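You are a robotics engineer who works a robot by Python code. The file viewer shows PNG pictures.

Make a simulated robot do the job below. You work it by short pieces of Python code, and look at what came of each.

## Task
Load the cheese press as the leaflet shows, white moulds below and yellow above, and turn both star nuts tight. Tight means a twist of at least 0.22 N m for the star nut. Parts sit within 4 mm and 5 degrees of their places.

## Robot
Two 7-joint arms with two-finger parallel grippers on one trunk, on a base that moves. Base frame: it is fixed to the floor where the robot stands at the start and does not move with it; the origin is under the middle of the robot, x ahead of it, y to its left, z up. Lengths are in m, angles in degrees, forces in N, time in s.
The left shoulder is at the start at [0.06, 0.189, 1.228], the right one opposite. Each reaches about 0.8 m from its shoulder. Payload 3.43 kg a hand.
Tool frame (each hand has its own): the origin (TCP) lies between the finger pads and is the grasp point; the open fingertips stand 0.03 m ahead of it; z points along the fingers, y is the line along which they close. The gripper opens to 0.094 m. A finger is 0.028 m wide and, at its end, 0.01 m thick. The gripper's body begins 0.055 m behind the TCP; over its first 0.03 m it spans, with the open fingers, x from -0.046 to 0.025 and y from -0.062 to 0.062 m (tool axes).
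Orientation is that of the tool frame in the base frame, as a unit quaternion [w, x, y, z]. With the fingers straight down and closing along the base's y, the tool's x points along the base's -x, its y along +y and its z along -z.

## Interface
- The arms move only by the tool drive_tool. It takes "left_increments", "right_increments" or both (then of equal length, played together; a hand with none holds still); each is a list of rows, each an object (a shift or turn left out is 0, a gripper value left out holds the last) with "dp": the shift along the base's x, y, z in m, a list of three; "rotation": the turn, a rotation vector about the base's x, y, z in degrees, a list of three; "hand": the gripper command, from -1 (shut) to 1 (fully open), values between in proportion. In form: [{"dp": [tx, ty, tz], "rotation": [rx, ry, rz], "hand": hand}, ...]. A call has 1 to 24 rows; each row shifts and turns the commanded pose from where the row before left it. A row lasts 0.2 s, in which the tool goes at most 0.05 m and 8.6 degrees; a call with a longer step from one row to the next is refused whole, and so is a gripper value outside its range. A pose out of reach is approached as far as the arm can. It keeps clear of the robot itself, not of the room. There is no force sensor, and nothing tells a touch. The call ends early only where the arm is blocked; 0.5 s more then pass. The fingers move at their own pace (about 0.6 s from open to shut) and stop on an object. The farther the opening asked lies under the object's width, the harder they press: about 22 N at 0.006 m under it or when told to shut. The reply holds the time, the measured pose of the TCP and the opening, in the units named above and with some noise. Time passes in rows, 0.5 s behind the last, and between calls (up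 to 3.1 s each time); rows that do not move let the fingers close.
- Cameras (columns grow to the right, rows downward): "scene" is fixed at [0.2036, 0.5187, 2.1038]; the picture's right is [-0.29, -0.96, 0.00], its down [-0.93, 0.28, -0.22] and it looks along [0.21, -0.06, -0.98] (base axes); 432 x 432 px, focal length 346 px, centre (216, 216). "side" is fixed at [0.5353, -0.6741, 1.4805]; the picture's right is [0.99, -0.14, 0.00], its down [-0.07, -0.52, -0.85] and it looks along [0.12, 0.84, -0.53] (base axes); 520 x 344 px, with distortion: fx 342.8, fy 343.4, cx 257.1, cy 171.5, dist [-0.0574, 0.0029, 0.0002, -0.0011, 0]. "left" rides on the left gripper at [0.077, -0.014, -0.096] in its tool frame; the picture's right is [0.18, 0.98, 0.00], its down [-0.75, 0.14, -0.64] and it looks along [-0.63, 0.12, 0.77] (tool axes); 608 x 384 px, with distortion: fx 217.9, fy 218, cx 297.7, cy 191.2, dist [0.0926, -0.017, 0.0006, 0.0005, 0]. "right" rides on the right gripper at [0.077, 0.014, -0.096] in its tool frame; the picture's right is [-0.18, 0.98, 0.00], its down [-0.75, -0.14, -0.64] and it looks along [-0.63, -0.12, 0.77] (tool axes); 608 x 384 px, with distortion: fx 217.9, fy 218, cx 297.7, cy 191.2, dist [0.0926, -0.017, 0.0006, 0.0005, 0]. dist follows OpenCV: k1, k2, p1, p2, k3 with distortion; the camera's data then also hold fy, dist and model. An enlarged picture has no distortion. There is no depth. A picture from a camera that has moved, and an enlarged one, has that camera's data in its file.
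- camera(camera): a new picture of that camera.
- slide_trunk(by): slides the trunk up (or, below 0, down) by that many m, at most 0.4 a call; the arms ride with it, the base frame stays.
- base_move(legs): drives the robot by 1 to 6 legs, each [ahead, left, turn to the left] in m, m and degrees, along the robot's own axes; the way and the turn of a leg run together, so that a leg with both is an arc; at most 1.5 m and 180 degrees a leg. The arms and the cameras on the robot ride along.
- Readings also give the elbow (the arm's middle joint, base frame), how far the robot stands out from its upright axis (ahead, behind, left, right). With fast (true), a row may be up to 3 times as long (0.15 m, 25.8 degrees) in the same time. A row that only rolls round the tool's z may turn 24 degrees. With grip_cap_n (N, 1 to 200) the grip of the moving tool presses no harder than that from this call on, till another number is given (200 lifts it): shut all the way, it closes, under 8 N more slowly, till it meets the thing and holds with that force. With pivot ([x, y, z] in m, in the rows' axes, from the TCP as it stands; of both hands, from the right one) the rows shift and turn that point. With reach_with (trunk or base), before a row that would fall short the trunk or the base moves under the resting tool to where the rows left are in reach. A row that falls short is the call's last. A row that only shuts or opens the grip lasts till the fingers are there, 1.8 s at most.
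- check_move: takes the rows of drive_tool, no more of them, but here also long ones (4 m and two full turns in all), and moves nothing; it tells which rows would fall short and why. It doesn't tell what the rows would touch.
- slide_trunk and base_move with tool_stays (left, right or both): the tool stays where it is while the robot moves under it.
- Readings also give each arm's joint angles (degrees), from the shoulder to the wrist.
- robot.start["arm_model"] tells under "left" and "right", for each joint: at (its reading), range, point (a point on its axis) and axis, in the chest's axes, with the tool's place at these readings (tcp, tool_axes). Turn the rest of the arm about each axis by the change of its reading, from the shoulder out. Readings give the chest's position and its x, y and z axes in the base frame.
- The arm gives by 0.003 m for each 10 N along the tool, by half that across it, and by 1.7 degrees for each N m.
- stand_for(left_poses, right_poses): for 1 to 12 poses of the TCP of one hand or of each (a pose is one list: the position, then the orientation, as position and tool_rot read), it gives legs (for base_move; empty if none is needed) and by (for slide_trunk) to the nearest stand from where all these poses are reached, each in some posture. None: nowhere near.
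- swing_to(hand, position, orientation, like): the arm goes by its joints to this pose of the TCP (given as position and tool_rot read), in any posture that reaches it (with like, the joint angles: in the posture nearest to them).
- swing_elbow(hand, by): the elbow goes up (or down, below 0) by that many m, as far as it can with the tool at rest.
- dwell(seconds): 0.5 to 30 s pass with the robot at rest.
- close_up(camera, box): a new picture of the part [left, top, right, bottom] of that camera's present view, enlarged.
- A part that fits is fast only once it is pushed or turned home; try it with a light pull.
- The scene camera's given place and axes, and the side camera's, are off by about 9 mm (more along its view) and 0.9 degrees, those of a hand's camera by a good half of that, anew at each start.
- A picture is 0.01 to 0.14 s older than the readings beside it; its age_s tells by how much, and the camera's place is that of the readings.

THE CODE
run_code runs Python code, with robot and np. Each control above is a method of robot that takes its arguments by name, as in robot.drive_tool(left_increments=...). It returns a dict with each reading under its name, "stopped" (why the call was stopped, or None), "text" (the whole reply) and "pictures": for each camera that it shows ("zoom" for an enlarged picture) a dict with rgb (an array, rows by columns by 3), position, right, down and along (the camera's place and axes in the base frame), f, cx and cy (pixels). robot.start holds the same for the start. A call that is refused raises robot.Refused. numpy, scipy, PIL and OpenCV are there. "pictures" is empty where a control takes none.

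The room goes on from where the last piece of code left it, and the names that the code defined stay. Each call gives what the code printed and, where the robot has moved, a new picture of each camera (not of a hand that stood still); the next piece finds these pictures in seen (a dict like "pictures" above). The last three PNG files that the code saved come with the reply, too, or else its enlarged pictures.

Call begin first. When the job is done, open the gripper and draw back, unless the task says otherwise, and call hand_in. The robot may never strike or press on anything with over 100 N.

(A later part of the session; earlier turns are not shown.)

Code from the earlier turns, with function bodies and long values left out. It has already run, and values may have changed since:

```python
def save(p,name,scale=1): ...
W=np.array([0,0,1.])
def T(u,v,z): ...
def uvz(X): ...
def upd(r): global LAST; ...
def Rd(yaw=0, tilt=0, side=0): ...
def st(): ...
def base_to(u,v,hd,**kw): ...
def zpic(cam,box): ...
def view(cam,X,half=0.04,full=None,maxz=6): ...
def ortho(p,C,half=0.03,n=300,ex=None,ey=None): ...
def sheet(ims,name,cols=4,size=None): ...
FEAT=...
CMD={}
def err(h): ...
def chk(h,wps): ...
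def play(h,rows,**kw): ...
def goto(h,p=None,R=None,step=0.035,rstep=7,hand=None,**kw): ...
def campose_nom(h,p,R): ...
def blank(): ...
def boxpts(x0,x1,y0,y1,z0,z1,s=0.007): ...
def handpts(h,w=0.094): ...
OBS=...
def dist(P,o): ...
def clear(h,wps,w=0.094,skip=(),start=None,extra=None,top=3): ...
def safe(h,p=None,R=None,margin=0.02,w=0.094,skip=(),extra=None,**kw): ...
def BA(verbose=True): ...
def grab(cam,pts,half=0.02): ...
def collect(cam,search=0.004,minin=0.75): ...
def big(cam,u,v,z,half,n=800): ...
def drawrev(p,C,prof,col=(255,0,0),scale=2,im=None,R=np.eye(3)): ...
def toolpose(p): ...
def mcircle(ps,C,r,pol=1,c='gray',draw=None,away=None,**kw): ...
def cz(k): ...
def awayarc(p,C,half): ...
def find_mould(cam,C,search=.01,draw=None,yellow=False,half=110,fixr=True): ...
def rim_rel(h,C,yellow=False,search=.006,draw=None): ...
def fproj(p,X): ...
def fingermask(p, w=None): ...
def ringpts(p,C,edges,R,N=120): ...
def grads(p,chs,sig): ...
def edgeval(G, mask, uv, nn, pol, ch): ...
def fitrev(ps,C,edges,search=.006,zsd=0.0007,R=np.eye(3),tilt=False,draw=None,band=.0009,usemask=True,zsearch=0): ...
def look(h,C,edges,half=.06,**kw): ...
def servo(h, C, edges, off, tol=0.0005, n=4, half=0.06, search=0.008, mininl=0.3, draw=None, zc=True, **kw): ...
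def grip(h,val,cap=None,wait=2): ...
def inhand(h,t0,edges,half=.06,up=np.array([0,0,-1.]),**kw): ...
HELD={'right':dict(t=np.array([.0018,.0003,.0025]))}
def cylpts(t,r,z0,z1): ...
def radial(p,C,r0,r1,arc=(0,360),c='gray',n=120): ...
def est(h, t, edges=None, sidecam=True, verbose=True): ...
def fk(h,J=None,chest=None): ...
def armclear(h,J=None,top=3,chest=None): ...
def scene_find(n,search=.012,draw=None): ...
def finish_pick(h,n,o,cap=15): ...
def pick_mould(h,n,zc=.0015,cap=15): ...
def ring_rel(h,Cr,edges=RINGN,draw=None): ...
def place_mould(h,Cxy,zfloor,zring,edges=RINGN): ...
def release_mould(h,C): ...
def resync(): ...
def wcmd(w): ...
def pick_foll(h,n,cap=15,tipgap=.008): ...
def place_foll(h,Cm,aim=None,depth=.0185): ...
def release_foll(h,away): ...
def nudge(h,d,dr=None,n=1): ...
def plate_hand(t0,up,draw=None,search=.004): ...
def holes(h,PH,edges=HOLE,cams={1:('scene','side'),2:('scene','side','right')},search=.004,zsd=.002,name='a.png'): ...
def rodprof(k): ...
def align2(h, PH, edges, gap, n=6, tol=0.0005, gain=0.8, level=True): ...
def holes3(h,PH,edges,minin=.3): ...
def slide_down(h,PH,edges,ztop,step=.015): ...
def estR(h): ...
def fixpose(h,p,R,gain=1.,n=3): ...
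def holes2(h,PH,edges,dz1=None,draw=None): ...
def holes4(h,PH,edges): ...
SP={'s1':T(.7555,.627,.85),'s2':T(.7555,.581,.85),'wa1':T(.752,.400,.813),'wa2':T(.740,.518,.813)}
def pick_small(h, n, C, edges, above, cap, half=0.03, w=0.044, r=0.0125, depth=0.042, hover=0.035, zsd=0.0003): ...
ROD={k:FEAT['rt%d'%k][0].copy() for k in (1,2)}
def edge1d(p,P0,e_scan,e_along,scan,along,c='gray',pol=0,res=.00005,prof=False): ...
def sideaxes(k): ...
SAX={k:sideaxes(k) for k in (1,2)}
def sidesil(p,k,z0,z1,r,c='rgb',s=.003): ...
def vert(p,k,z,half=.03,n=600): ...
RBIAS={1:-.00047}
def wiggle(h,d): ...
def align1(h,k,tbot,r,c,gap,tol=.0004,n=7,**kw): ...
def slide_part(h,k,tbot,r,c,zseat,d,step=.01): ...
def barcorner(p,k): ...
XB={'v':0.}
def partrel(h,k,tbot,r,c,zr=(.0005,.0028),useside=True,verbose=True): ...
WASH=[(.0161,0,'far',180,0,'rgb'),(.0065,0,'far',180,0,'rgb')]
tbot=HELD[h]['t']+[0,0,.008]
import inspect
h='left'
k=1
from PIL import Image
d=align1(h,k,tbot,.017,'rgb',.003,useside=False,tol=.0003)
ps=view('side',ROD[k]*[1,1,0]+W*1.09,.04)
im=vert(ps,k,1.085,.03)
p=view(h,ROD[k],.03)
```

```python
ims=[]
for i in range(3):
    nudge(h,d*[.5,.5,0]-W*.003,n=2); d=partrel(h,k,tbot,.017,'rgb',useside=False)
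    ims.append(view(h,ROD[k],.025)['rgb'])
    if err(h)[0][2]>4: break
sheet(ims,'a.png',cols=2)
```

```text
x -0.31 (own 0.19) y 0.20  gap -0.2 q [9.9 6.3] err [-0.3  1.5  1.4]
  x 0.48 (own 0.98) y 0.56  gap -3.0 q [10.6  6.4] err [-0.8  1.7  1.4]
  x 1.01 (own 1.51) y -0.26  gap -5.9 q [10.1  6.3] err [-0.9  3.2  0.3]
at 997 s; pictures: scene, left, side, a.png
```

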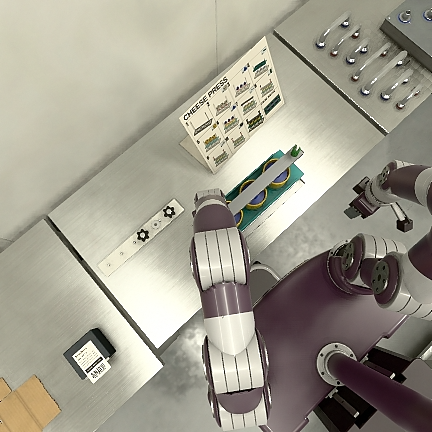

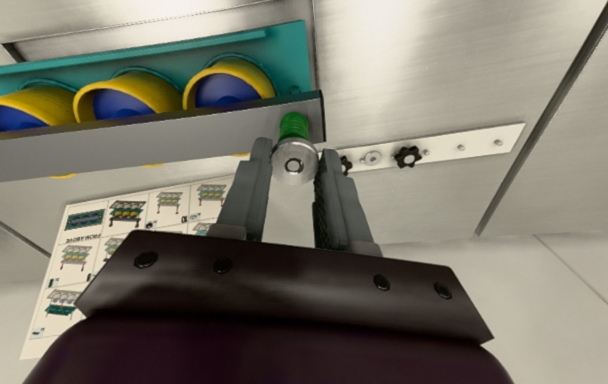

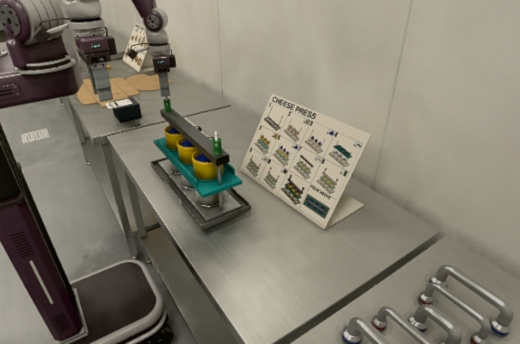

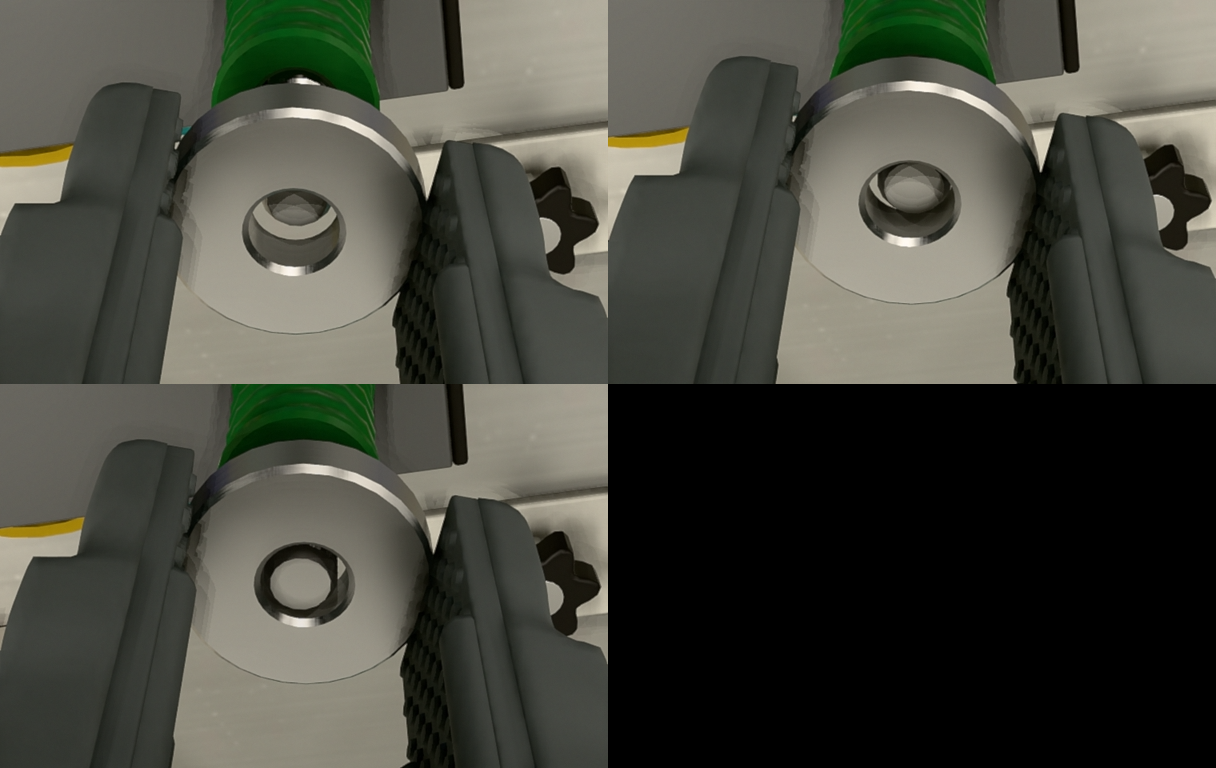

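```python
d=slide_part(h,k,tbot,.017,'rgb',1.0648,d,step=.006)
ps=view('side',ROD[k]*[1,1,0]+W*1.07,.04)
im=vert(ps,k,1.07,.03)
p=view(h,ROD[k]-W*.015,.03)
sheet([im,p['rgb']],'a.png'); st()
```

```text
x 0.05 (own 0.55) y -0.06  gap -10.6 q [9.  5.5] err [-0.9  2.3  2.3]
  x -1.18 (own -0.68) y -0.22  gap -17.7 q [10.1  6.1] err [-0.4  2.3  1.5]
  x -0.35 (own 0.15) y -0.02  gap -21.4 q [9.6 5.6] err [0.4 2.4 1.6]
  x -1.14 (own -0.64) y 0.31  gap -24.8 q [10.3  5.9] err [0.8 2.  1.1]
left uvz [0.5696 0.2675 1.0959] z [ 0.001  0.002 -1.   ] y [0.332 0.943 0.002] w 0.031 J [-33.6, 38.3, 27.5, 89.8, -0.2, 24.4, 14.6]
right uvz [ 0.3262 -0.0222  1.241 ] z [ 0.002 -0.    -1.   ] y [ 0.001  1.    -0.   ] w 0.0461 J [56.0, -18.3, 29.1, 143.8, 0.2, 25.2, -56.2]
base uv [0.1754 0.3033] hd -0.3 chest z 1.3762 out [0.449, 0.253, 0.279, 0.378] t 1000.9
at 1001 s; pictures: scene, left, side, a.png
```

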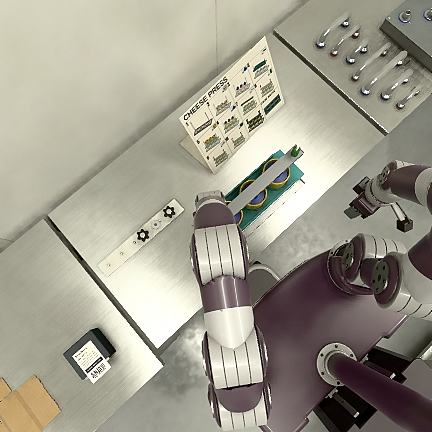

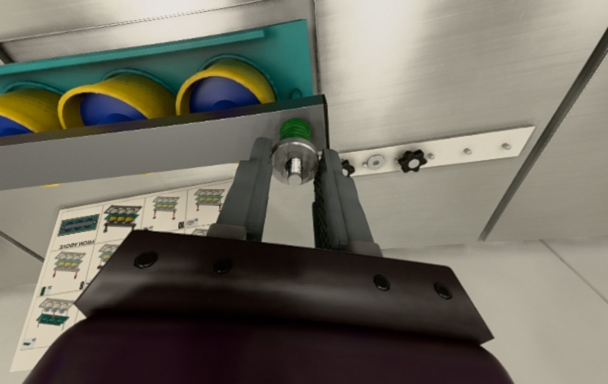

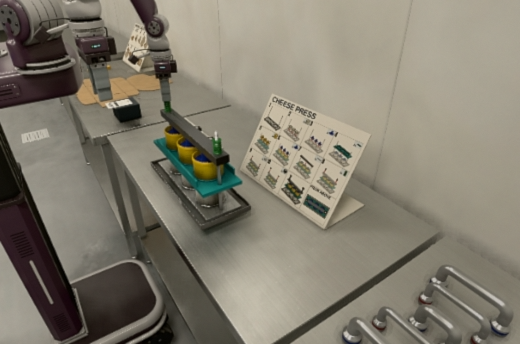

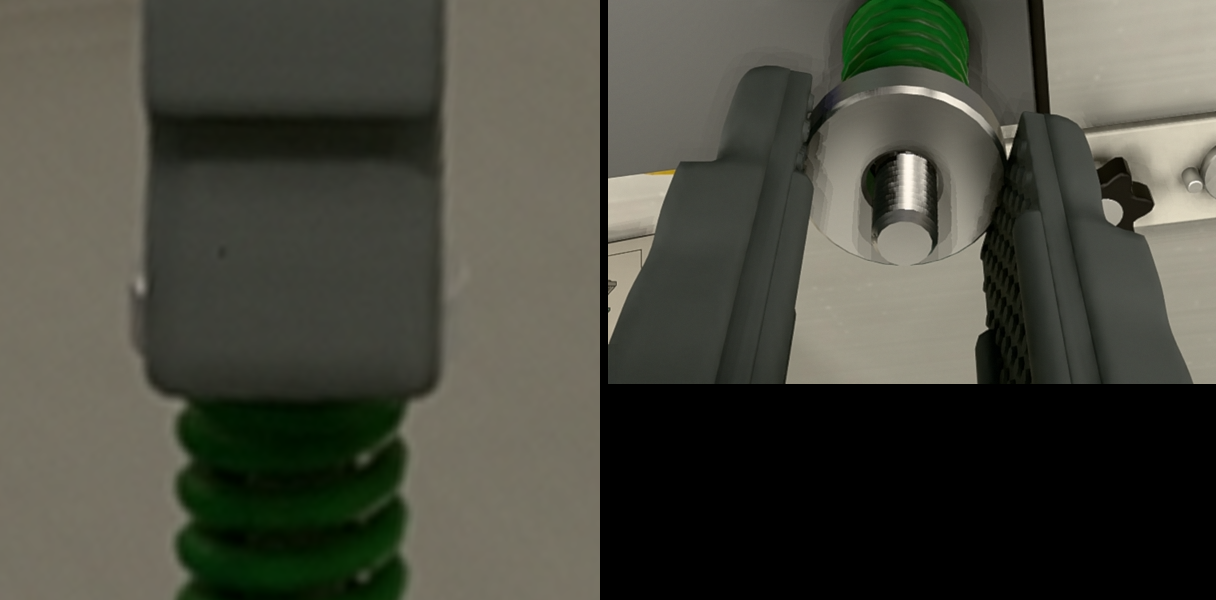

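```python
grip(h,wcmd(.048),10,wait=3); HELD[h]=None
goto(h,CMD[h][0]+W*.05,step=.012)
ps=view('side',ROD[k]*[1,1,0]+W*1.07,.04)
im=vert(ps,k,1.07,.03)
p=view(h,ROD[k]-W*.015,.03)
sheet([im,p['rgb']],'a.png'); st()
print(OBS.keys())
```

```text
left uvz [0.5689 0.2682 1.1476] z [-0.     0.004 -1.   ] y [0.332 0.943 0.004] w 0.0482 J [-33.5, 31.3, 25.4, 93.3, -0.2, 30.1, 14.5]
right uvz [ 0.3262 -0.0222  1.241 ] z [ 0.002 -0.    -1.   ] y [ 0.001  1.    -0.   ] w 0.0461 J [56.0, -18.3, 29.1, 143.8, 0.2, 25.2, -56.2]
base uv [0.1754 0.3033] hd -0.3 chest z 1.3762 out [0.449, 0.253, 0.278, 0.378] t 1003.8
dict_keys(['rod1', 'rod2', 'leaf', 'table', 'wall', 'base', 'm3', 'm1', 'm2', 'k1', 'k3', 'k2', 'teal', 'u2', 'u1', 'u3', 'uk3', 'uk1', 'uk2', 'bar', 'strip', 'wa1', 'nut1', 'nut2', 'peg1', 'peg2', 'peg3', 'peg4', 'peg5', 'sp1', 'sp2'])
at 1004 s; pictures: scene, left, side, a.png
```

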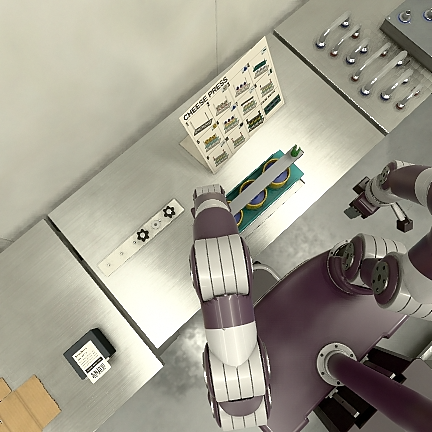

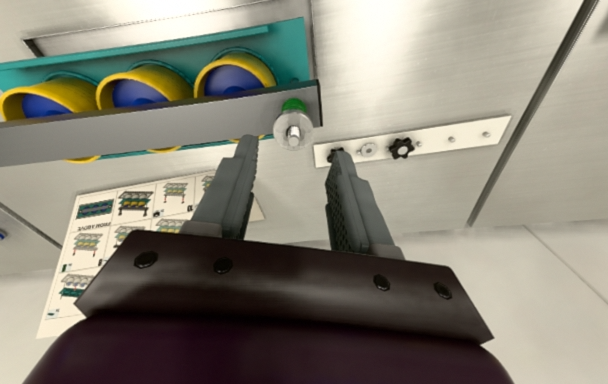

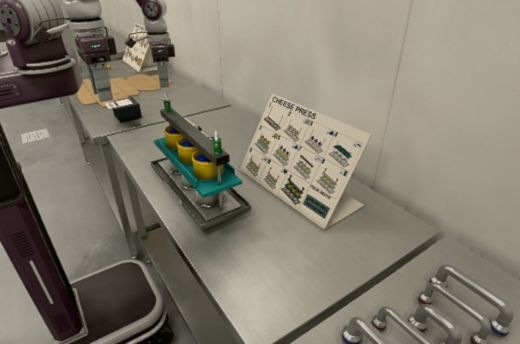

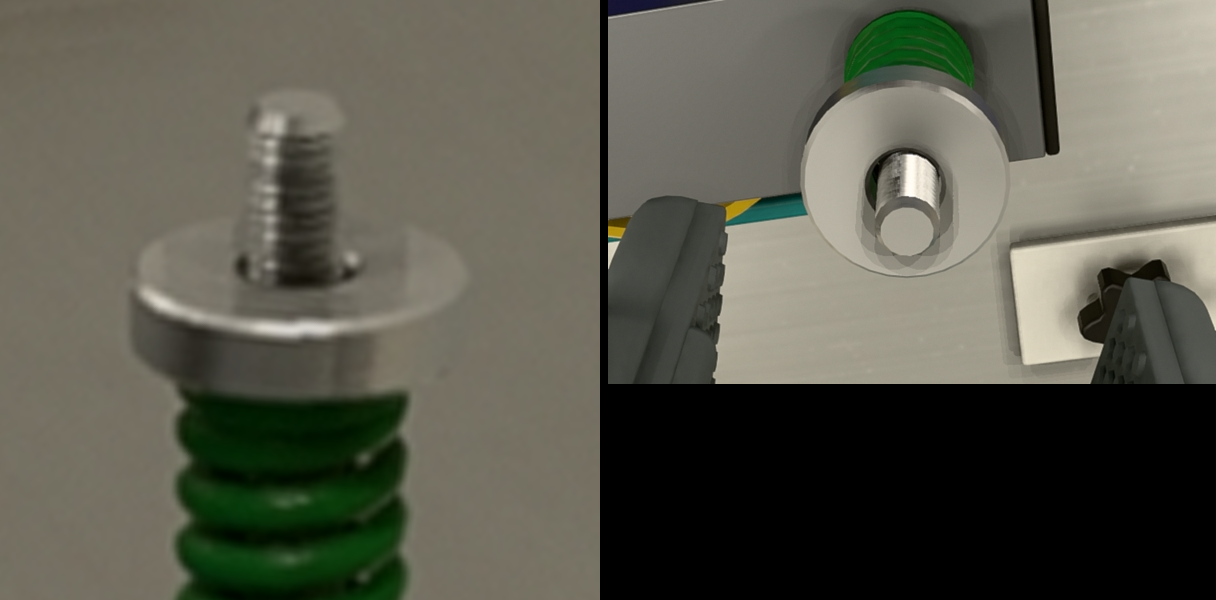

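```python
print(OBS['rod1'] if len(str(OBS['rod1']))<300 else type(OBS['rod1']), uvz(SP['wa1']))
safe(h,T(.66,.38,1.15),Rd(-55),w=.048)
upd(robot.slide_trunk(by=-.08,tool_stays='left')); resync()
safe(h,T(.7522,.3991,1.02),Rd(-90),w=.048)
st()
```

```text
('cyl', array([0.398 , 0.4861, 0.    ]), 0.005, 0.8, 1.089) [0.7522 0.3991 0.8158]
left uvz [0.7523 0.3982 1.0196] z [ 0.002 -0.006 -1.   ] y [1.    0.004 0.001] w 0.0482 J [-9.7, 61.4, 12.6, 59.1, 0.4, 46.6, -80.2]
right uvz [ 0.3248 -0.0209  1.162 ] z [ 0.002 -0.    -1.   ] y [ 0.001  1.    -0.   ] w 0.0461 J [56.0, -18.5, 30.5, 143.4, 0.3, 24.5, -56.3]
base uv [0.1754 0.3033] hd -0.3 chest z 1.2986 out [0.625, 0.253, 0.264, 0.377] t 1010.1
at 1010 s; pictures: scene, right, left, side
```

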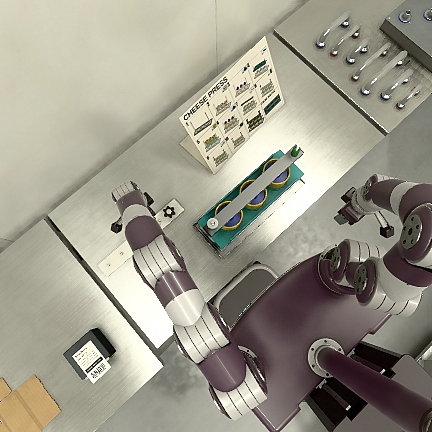

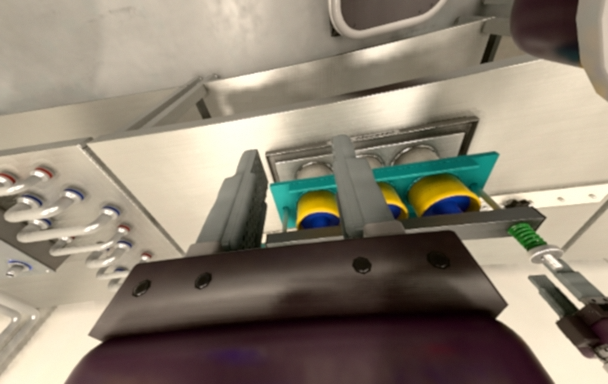

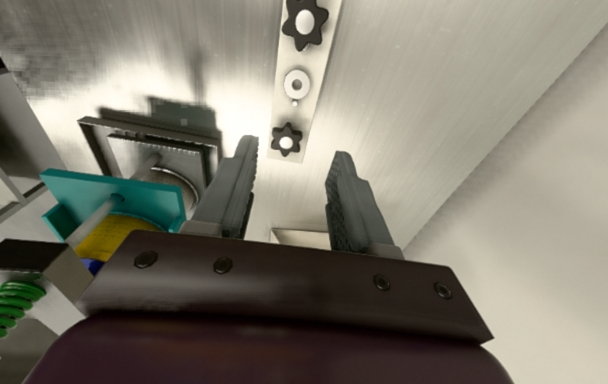

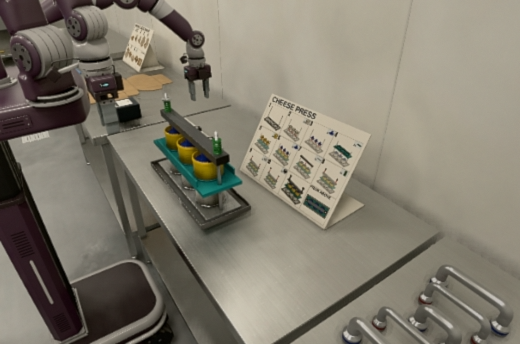

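```python
n='wa1'
pg=SP[n]+W*.0232
print(clear(h,[(pg+W*.05,Rd(-90)),(pg,Rd(-90))],.048,skip=('wa1','strip','table'),top=5))
print(chk(h,[(pg+W*.05,Rd(-90)),(pg,Rd(-90))])['text'])
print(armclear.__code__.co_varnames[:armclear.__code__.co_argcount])
safe(h,pg+W*.06,Rd(-90),w=.048)
upd(robot.dwell(seconds=1.0))
dr=[]; o=look(h,SP[n],WASH,half=.03,search=.006,zsd=.0005,draw=dr); print(uvz(o['C']),o['inl'])
sheet(dr,'a.png'); st()
```

```text
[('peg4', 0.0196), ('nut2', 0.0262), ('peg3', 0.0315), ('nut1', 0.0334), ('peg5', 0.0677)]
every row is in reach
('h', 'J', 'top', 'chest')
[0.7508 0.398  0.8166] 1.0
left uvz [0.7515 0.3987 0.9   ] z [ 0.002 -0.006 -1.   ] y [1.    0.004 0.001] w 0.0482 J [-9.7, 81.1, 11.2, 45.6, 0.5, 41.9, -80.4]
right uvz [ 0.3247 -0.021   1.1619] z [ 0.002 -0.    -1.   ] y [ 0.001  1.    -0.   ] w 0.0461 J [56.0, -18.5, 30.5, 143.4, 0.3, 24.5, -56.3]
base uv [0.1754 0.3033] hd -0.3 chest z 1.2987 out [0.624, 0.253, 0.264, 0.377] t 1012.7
at 1013 s; pictures: scene, left, side, a.png
```

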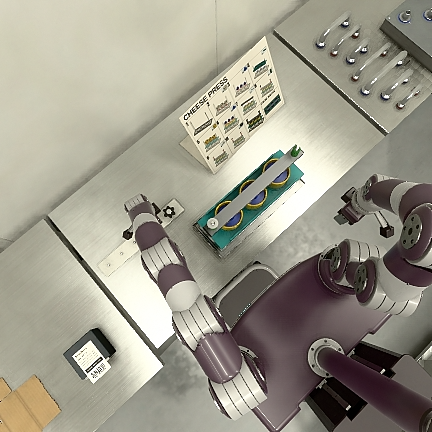

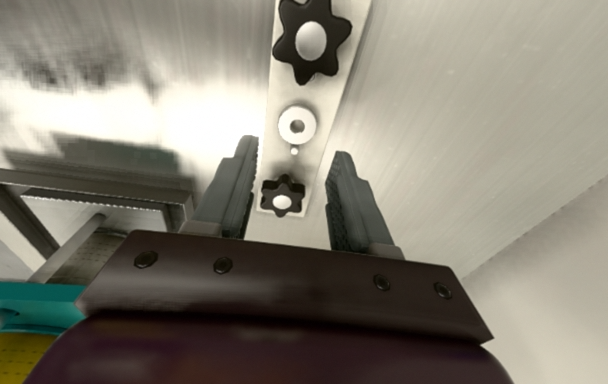

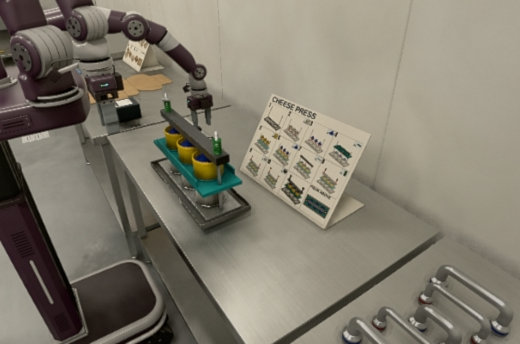

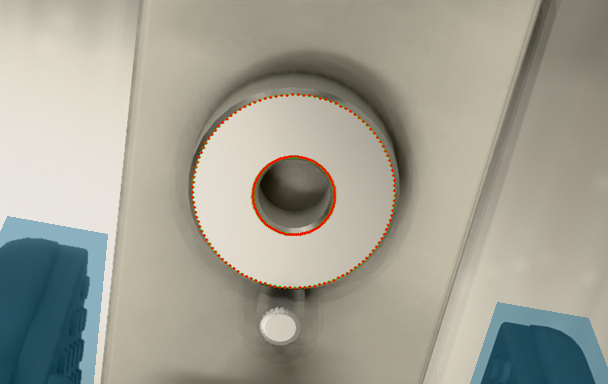

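```python
pick_small(h,n,np.r_[o['C'][:2],SP[n][2]],WASH,.0232,10,w=.048,r=.017,depth=.008,hover=.025,zsd=.0005); st()
```

```text
servo [  1.59   1.27 -34.25] inl 1.0 at [0.7508 0.398  0.8167]
  servo [ 0.41 -0.25 -0.03] inl 0.99 at [0.751  0.3989 0.8169]
near grasp [-0.54  0.62 -3.77] 0.97
at grasp [-0.1   0.48 -0.12] 0.98 [-0.1 -0.8  0.8]
width 0.0336
in hand [ 0.0006 -0.001   0.0233] [ 0.0002 -0.0007  0.0235] 0.86 0.0336
left uvz [0.7528 0.3998 0.8649] z [-0.001 -0.006 -1.   ] y [ 1.     0.002 -0.001] w 0.0336 J [-9.6, 90.2, 7.9, 38.0, 0.3, 43.8, -80.3]
right uvz [ 0.3247 -0.021   1.1619] z [ 0.002 -0.    -1.   ] y [ 0.001  1.    -0.   ] w 0.0461 J [56.1, -18.5, 30.5, 143.4, 0.3, 24.5, -56.3]
base uv [0.1754 0.3033] hd -0.3 chest z 1.2986 out [0.626, 0.253, 0.264, 0.377] t 1019.1
at 1019 s; pictures: scene, left, side, a.png
```

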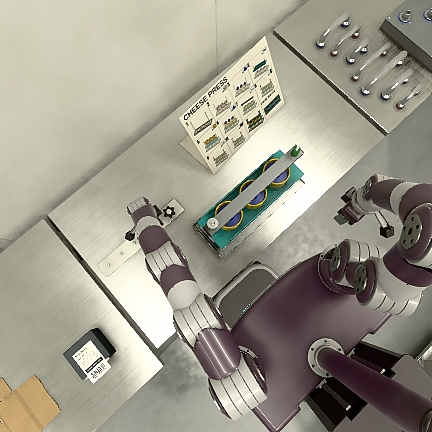

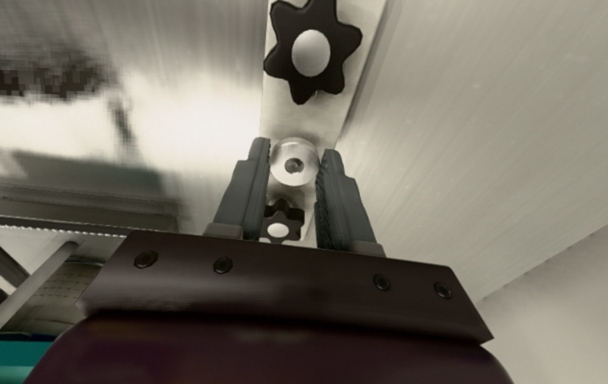

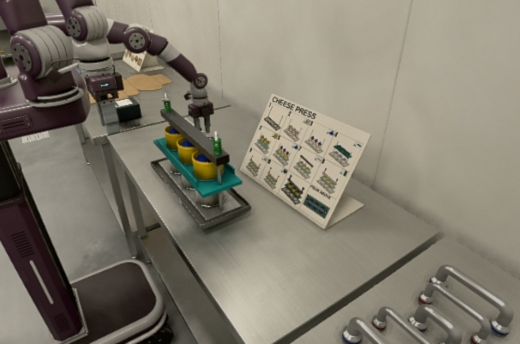

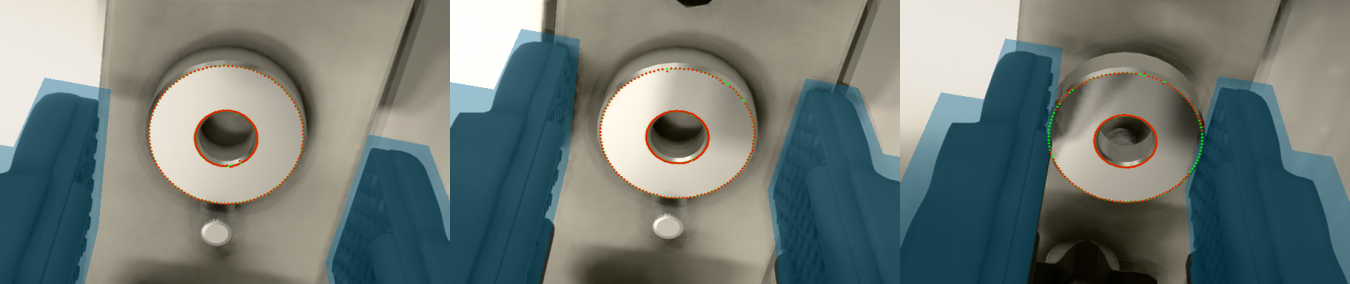

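```python
ex=HELD[h]['ex']
goto(h,CMD[h][0]+W*.04,step=.015)
safe(h,T(.74,.39,1.05),Rd(-90),w=.034,extra=ex)
upd(robot.slide_trunk(by=.08)); resync()
safe(h,T(.62,.33,1.17),Rd(-40),w=.034,extra=ex)
safe(h,T(.595,.24,1.17),Rd(-27),w=.034,extra=ex)
st()
base_to(.15,-.03,0); resync(); st()
dr=[]; o=inhand(h,HELD[h]['t'],WASH,half=.03,search=.003,zsd=.0005,draw=dr,up=HELD[h]['up']); print(o['t'],o['inl']); sheet(dr,'a.png')
```

```text
left uvz [0.5954 0.2399 1.1709] z [-0.004  0.002 -1.   ] y [ 0.459  0.888 -0.   ] w 0.0336 J [-34.5, 34.7, 21.4, 85.6, 0.0, 38.3, 7.5]
right uvz [ 0.3261 -0.0223  1.2405] z [ 0.002  0.002 -1.   ] y [0.003 1.    0.002] w 0.0461 J [56.0, -17.9, 28.7, 144.2, 0.2, 24.9, -56.2]
base uv [0.1754 0.3033] hd -0.3 chest z 1.3758 out [0.475, 0.253, 0.279, 0.378] t 1027.5
left uvz [ 0.5713 -0.0924  1.1703] z [-0.002  0.001 -1.   ] y [ 0.446  0.895 -0.   ] w 0.0336 J [-34.7, 34.7, 21.4, 85.5, -0.1, 38.4, 8.1]
right uvz [ 0.3035 -0.3539  1.2399] z [ 0.002 -0.    -1.   ] y [ 0.001  1.    -0.   ] w 0.0461 J [56.1, -17.8, 28.7, 144.2, 0.3, 25.0, -56.3]
base uv [ 0.1518 -0.0315] hd 0.1 chest z 1.3756 out [0.475, 0.256, 0.277, 0.38] t 1030.3
[ 0.0003 -0.0007  0.0233] 0.7625
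at 1030 s; pictures: scene, right, left, side, a.png
```

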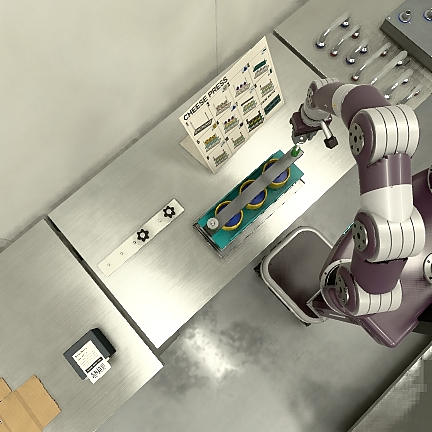

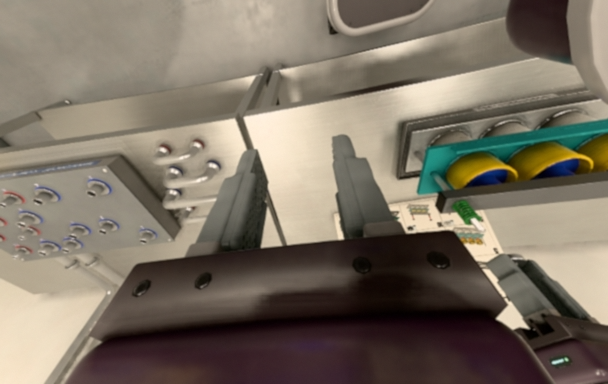

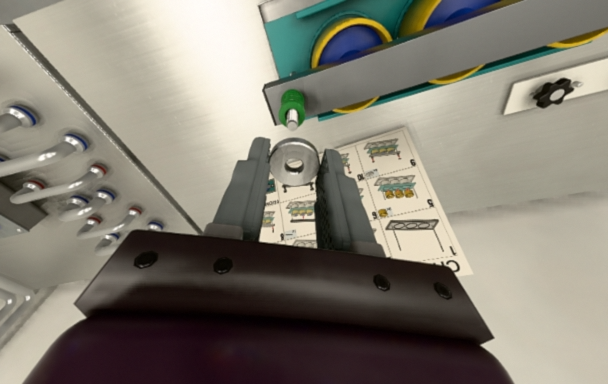

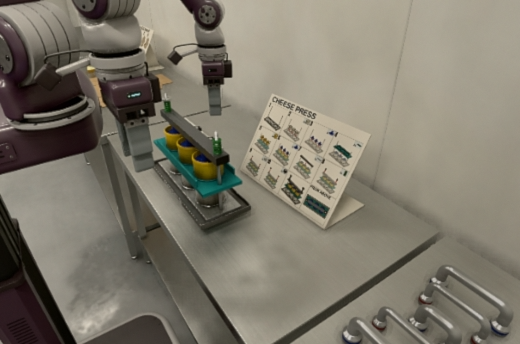

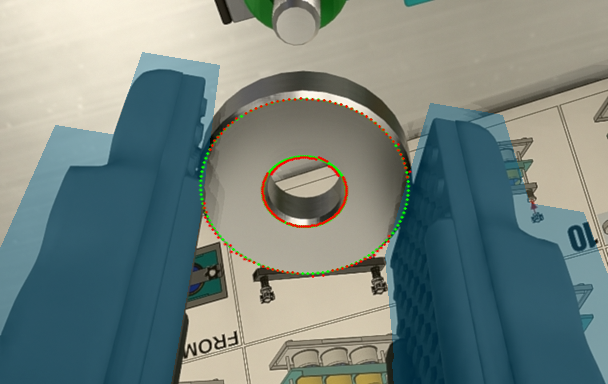

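```python
k=2; HELD[h]['t']=(HELD[h]['t']+o['t'])/2; tbot=HELD[h]['t']+np.array([0,0,.008]); XB['v']=0
R=Rd(-27); goto(h,ROD[k]+W*.016-R@tbot,R,step=.015)
d=align1(h,k,tbot,.017,'rgb',.012,useside=False,tol=.0005,n=4)
ps=view('side',ROD[k]*[1,1,0]+W*1.09,.04)
im=vert(ps,k,1.095,.03)
p=view(h,ROD[k],.03)
sheet([im,p['rgb']],'a.png')
```

```text
x 1.92 (own 1.92) y -3.61  gap 16.8 q [11.9  7.9] err [0.3 3.5 0.9]
  x 0.90 (own 0.90) y -1.64  gap 12.3 q [12.4  8.3] err [ 0.2  4.  -0.8]
  x -0.02 (own -0.02) y -1.00  gap 12.1 q [12.2  8. ] err [ 0.   3.8 -0.6]
  x -0.32 (own -0.32) y -0.26  gap 10.7 q [11.   7.5] err [ 0.1  3.1 -1.1]
at 1035 s; pictures: scene, left, side, a.png
```

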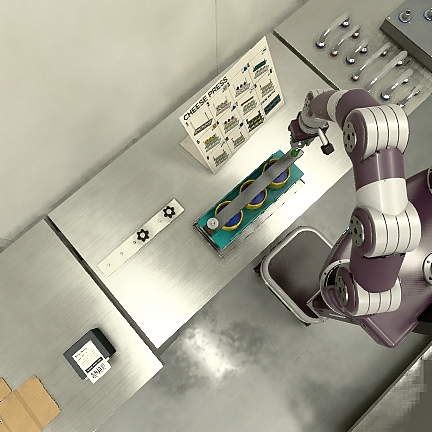

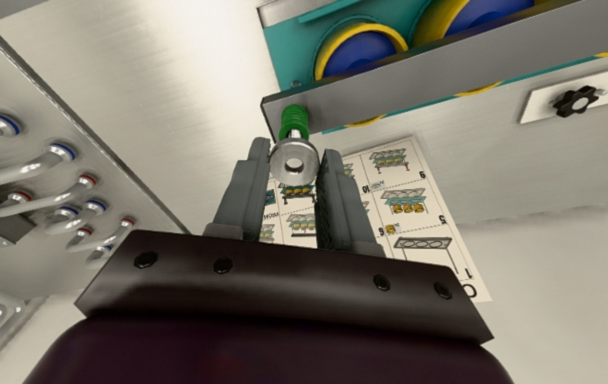

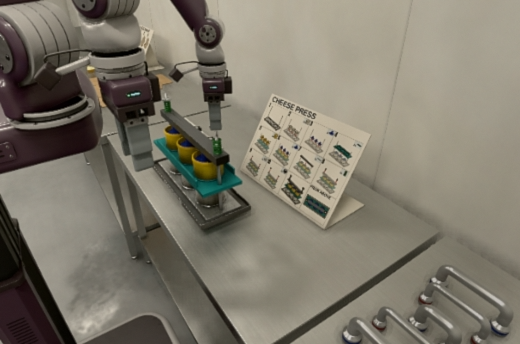

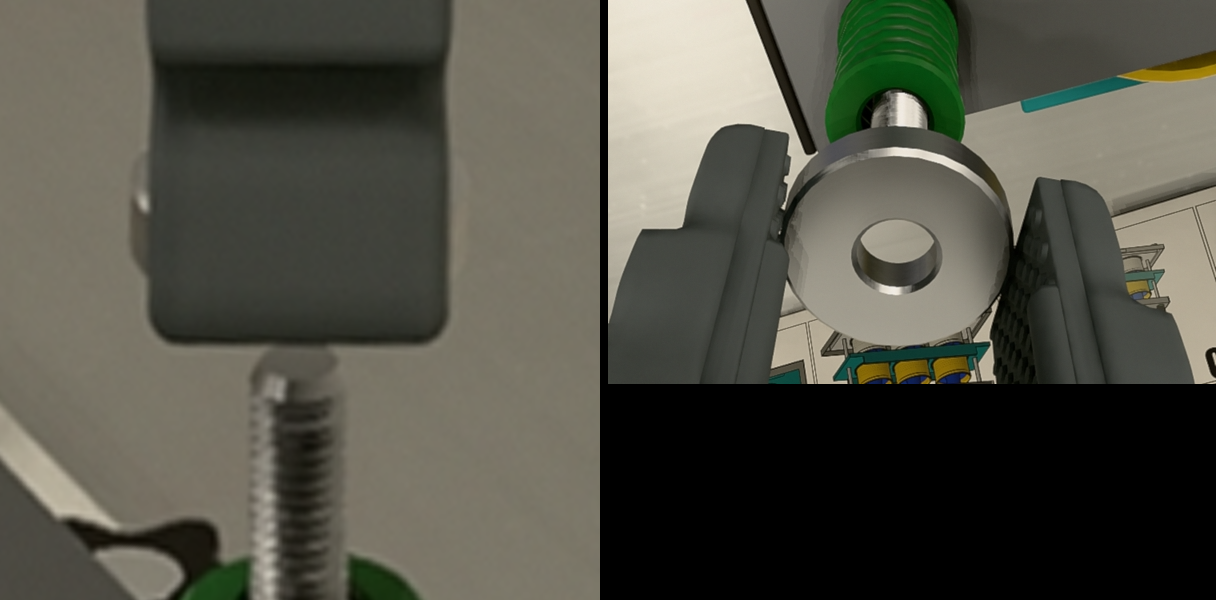

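```python
nudge(h,d*[.5,.5,0]-W*.005,n=3)
d=align1(h,k,tbot,.017,'rgb',.003,useside=False,tol=.0005,n=6)
ims=[view(h,ROD[k],.025)['rgb']]
if np.linalg.norm(d[:2])<.0007:
  for i in range(3):
    nudge(h,d*[.5,.5,0]-W*.003,n=2); d=partrel(h,k,tbot,.017,'rgb',useside=False)
    ims.append(view(h,ROD[k],.025)['rgb'])
    if err(h)[0][2]>4: break
sheet(ims,'a.png',cols=2)
```

```text
x 0.78 (own 0.78) y -0.93  gap 7.1 q [11.7  7.8] err [ 0.8  4.2 -0.2]
  x -0.65 (own -0.65) y 0.08  gap 2.7 q [12.5  8.4] err [-0.6  4.5 -1.1]
  x 0.17 (own 0.17) y -0.59  gap 4.4 q [12.  8.] err [ 0.2  4.7 -0.4]
  x 0.05 (own 0.05) y -0.05  gap 2.5 q [11.6  7.8] err [ 0.9  4.5 -1.9]
  x 0.06 (own 0.06) y 0.28  gap -0.6 q [11.6  7.5] err [-0.   3.6 -1.3]
  x 0.18 (own 0.18) y -0.39  gap -3.0 q [11.8  7.9] err [ 0.4  4.9 -0.2]
  x 0.16 (own 0.16) y -0.13  gap -6.5 q [11.7  8. ] err [-0.   4.1 -0.3]
at 1040 s; pictures: scene, left, side, a.png
```

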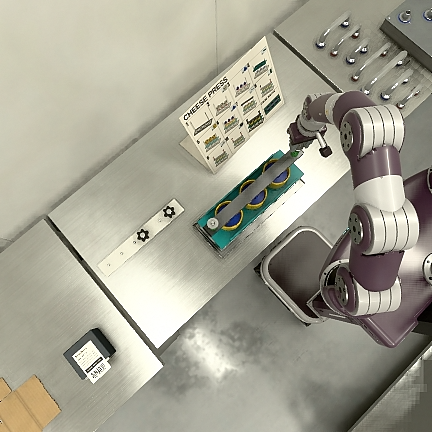

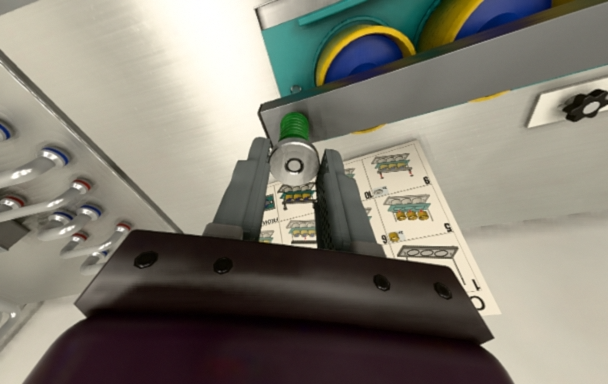

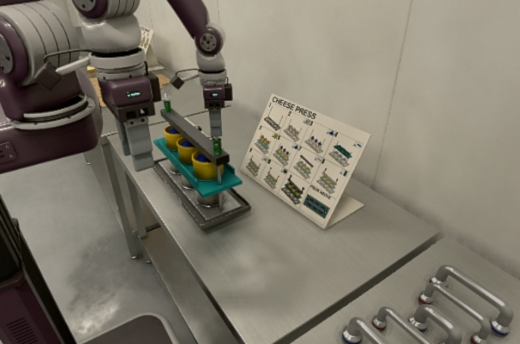

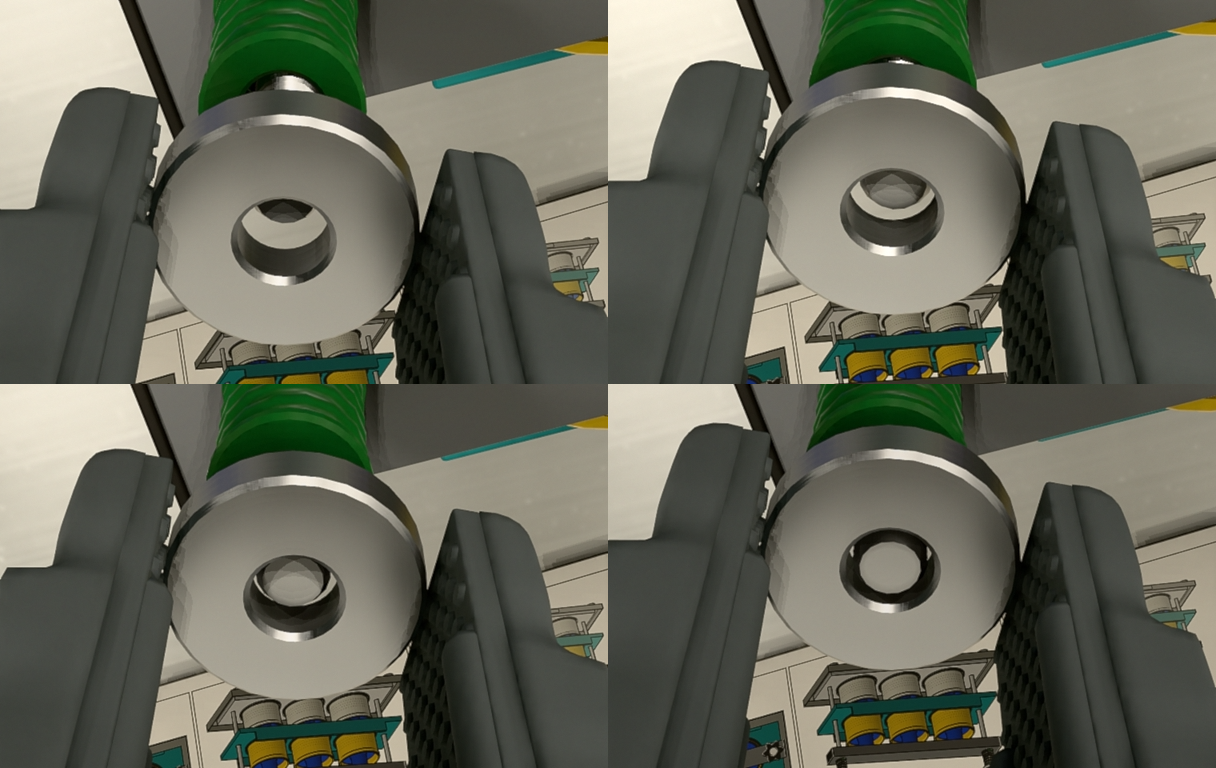

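```python
d=slide_part(h,k,tbot,.017,'rgb',1.0645,d,step=.006)
print(ROD[k][2]-d[2])
if ROD[k][2]-d[2]<1.0662:
    grip(h,wcmd(.048),10,wait=3); HELD[h]=None
    goto(h,CMD[h][0]+W*.05,step=.012)
ps=view('side',ROD[k]*[1,1,0]+W*1.07,.04)
im=vert(ps,k,1.07,.03)
p=view(h,ROD[k]-W*.015,.03)
sheet([im,p['rgb']],'a.png'); st()
```

```text
x -0.44 (own -0.44) y -0.34  gap -12.3 q [11.   8.3] err [ 0.8  4.8 -0.9]
  x 0.41 (own 0.41) y 0.79  gap -17.9 q [10.3  8.3] err [-0.9  4.7  0.2]
  x 0.18 (own 0.18) y 0.53  gap -21.7 q [8.8 7.2] err [-1.1  4.3 -0.8]
  x -0.29 (own -0.29) y 0.18  gap -24.1 q [9.7 7.9] err [-0.2  3.7 -0.4]
1.064467854238981
left uvz [ 0.5686 -0.0928  1.1456] z [ 0.001  0.002 -1.   ] y [0.455 0.89  0.002] w 0.0484 J [-35.2, 37.2, 22.9, 84.4, -0.1, 35.5, 8.2]
right uvz [ 0.3024 -0.3525  1.2403] z [ 0.002 -0.    -1.   ] y [ 0.001  1.    -0.   ] w 0.0461 J [56.0, -17.9, 28.7, 144.2, 0.2, 25.0, -56.2]
base uv [ 0.1518 -0.0314] hd 0.1 chest z 1.3746 out [0.472, 0.256, 0.279, 0.378] t 1047.0
at 1047 s; pictures: scene, left, side, a.png
```

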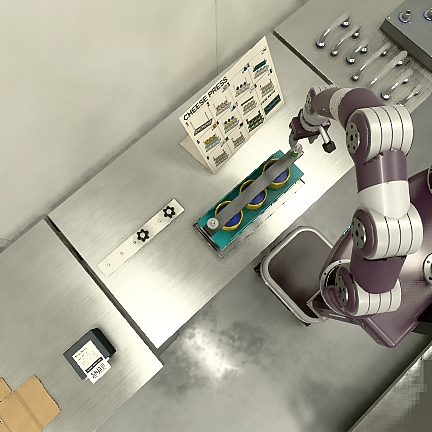

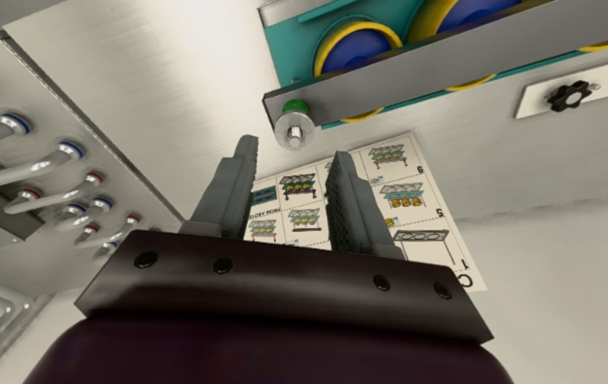

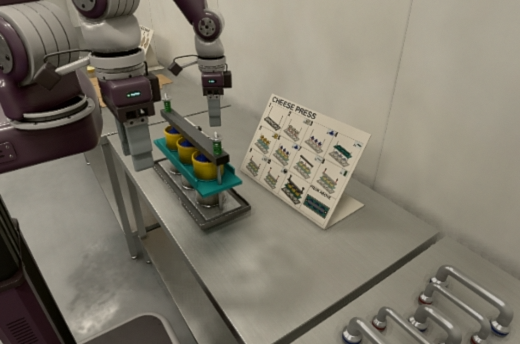

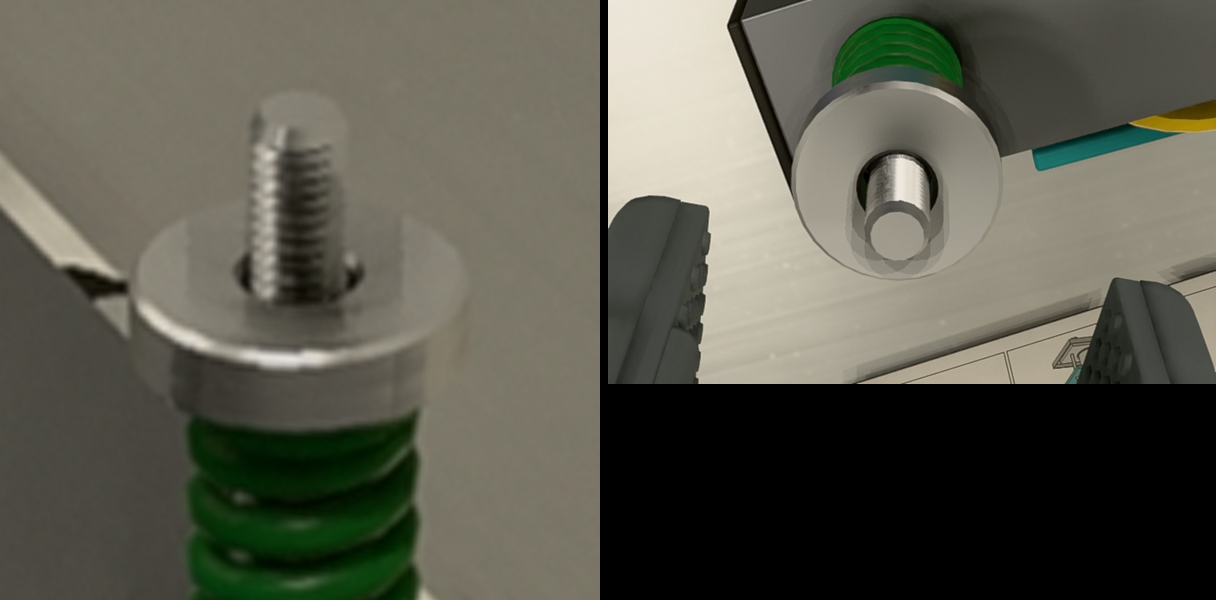

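```python
z1=zpic('side',[235,90,375,230]); save(z1,'a.png',2)
z2=zpic('side',[275,165,345,225]); save(z2,'b.png',2)
z3=zpic('left',[245,150,335,240]); Image.fromarray(z3['rgb'][::-1,::-1]).resize((z3['rgb'].shape[1]*2,z3['rgb'].shape[0]*2)).save('c.png')
```

```text
at 1047 s; pictures: a.png, b.png, c.png
```

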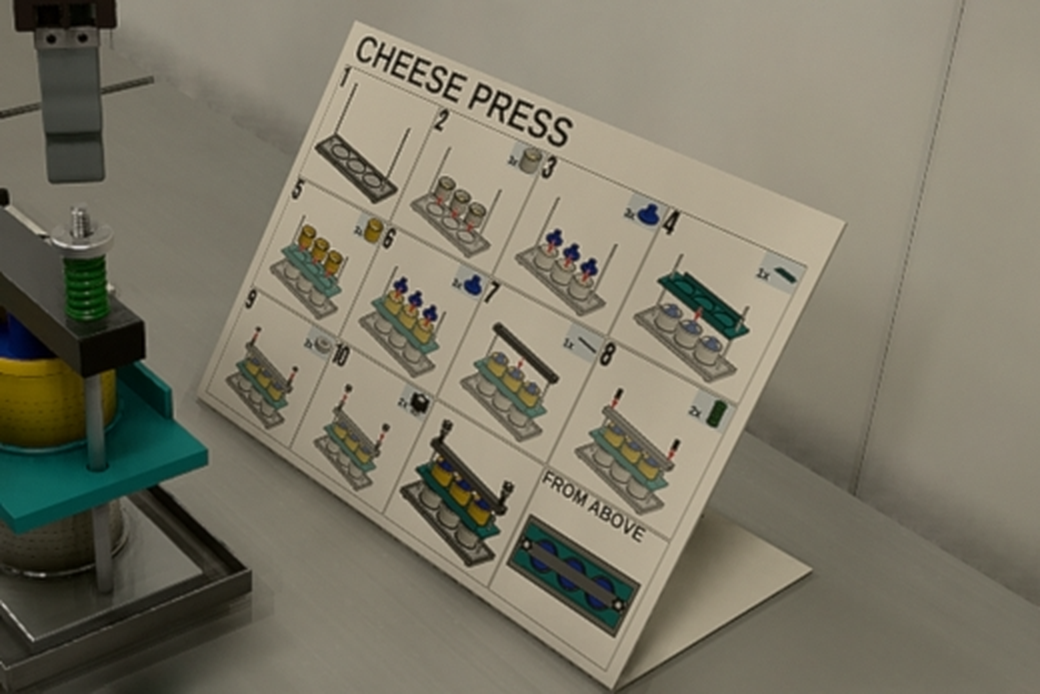

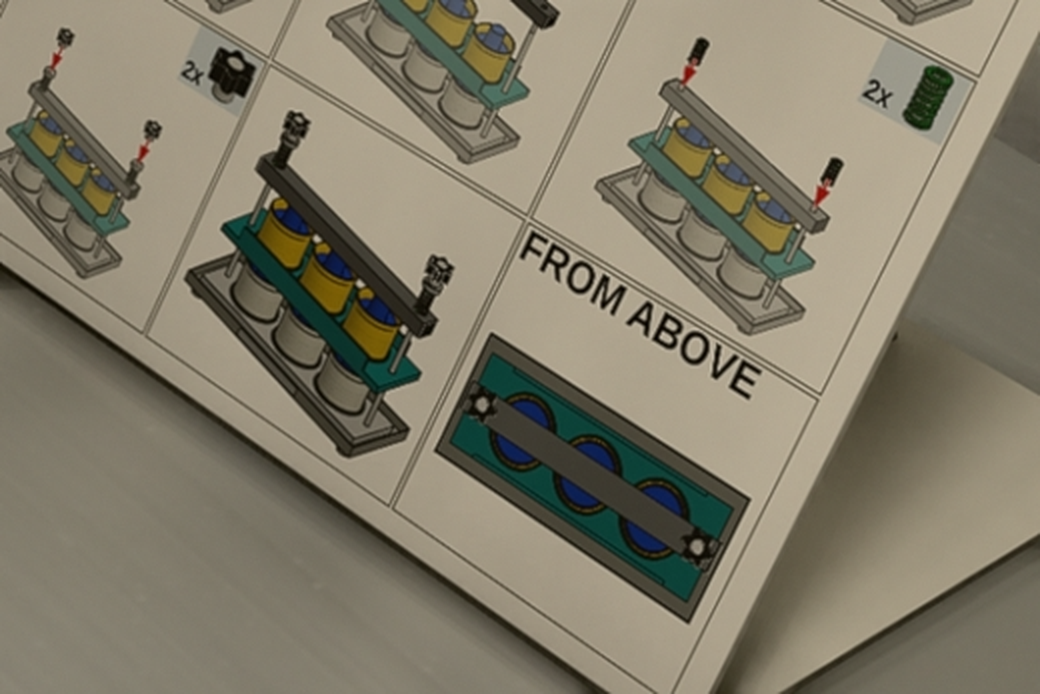

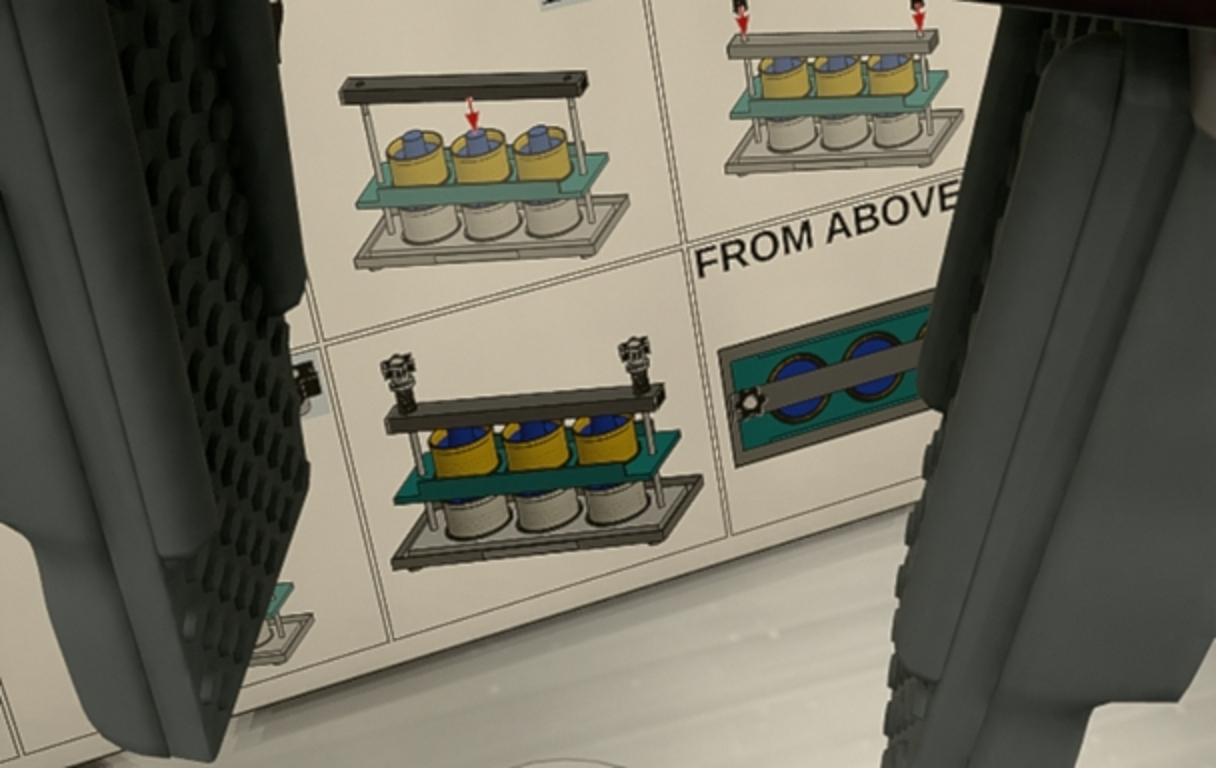

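```python
safe(h,T(.595,-.095,1.18),Rd(-27),w=.06,hand=wcmd(.062))
base_to(.185,.31,0); resync()
safe(h,T(.66,.34,1.17),Rd(-55),w=.062)
upd(robot.slide_trunk(by=-.08,tool_stays='left')); resync()
safe(h,T(.7498,.3308,1.08),Rd(-90),w=.062)
safe(h,T(.7498,.3308,.93),Rd(-90),w=.062)
upd(robot.dwell(seconds=1.0))
CAP=[(.0089,0,'far',180,1,'gray')]
dr=[]; o=look(h,FEAT['nut1'][0],CAP,half=.04,search=.004,zsd=.0005,draw=dr); print(uvz(o['C']),o['inl'])
im=ortho(o['p'],o['C'],.035,700)
sheet(dr+[im],'a.png'); st()
```

```text
[0.7507 0.3303 0.8399] 1.0
left uvz [0.7502 0.3317 0.9293] z [-0.004 -0.005 -1.   ] y [ 1.     0.004 -0.004] w 0.0627 J [-18.0, 77.5, 11.7, 45.4, 0.4, 45.3, -72.5]
right uvz [ 0.3381 -0.0164  1.1617] z [ 0.002 -0.    -1.   ] y [-0.007  1.    -0.   ] w 0.0461 J [56.1, -18.4, 30.2, 143.5, 0.3, 24.6, -56.3]
base uv [0.1823 0.3066] hd 0.4 chest z 1.2987 out [0.617, 0.253, 0.27, 0.377] t 1059.1
at 1059 s; pictures: scene, right, left, side, a.png
```

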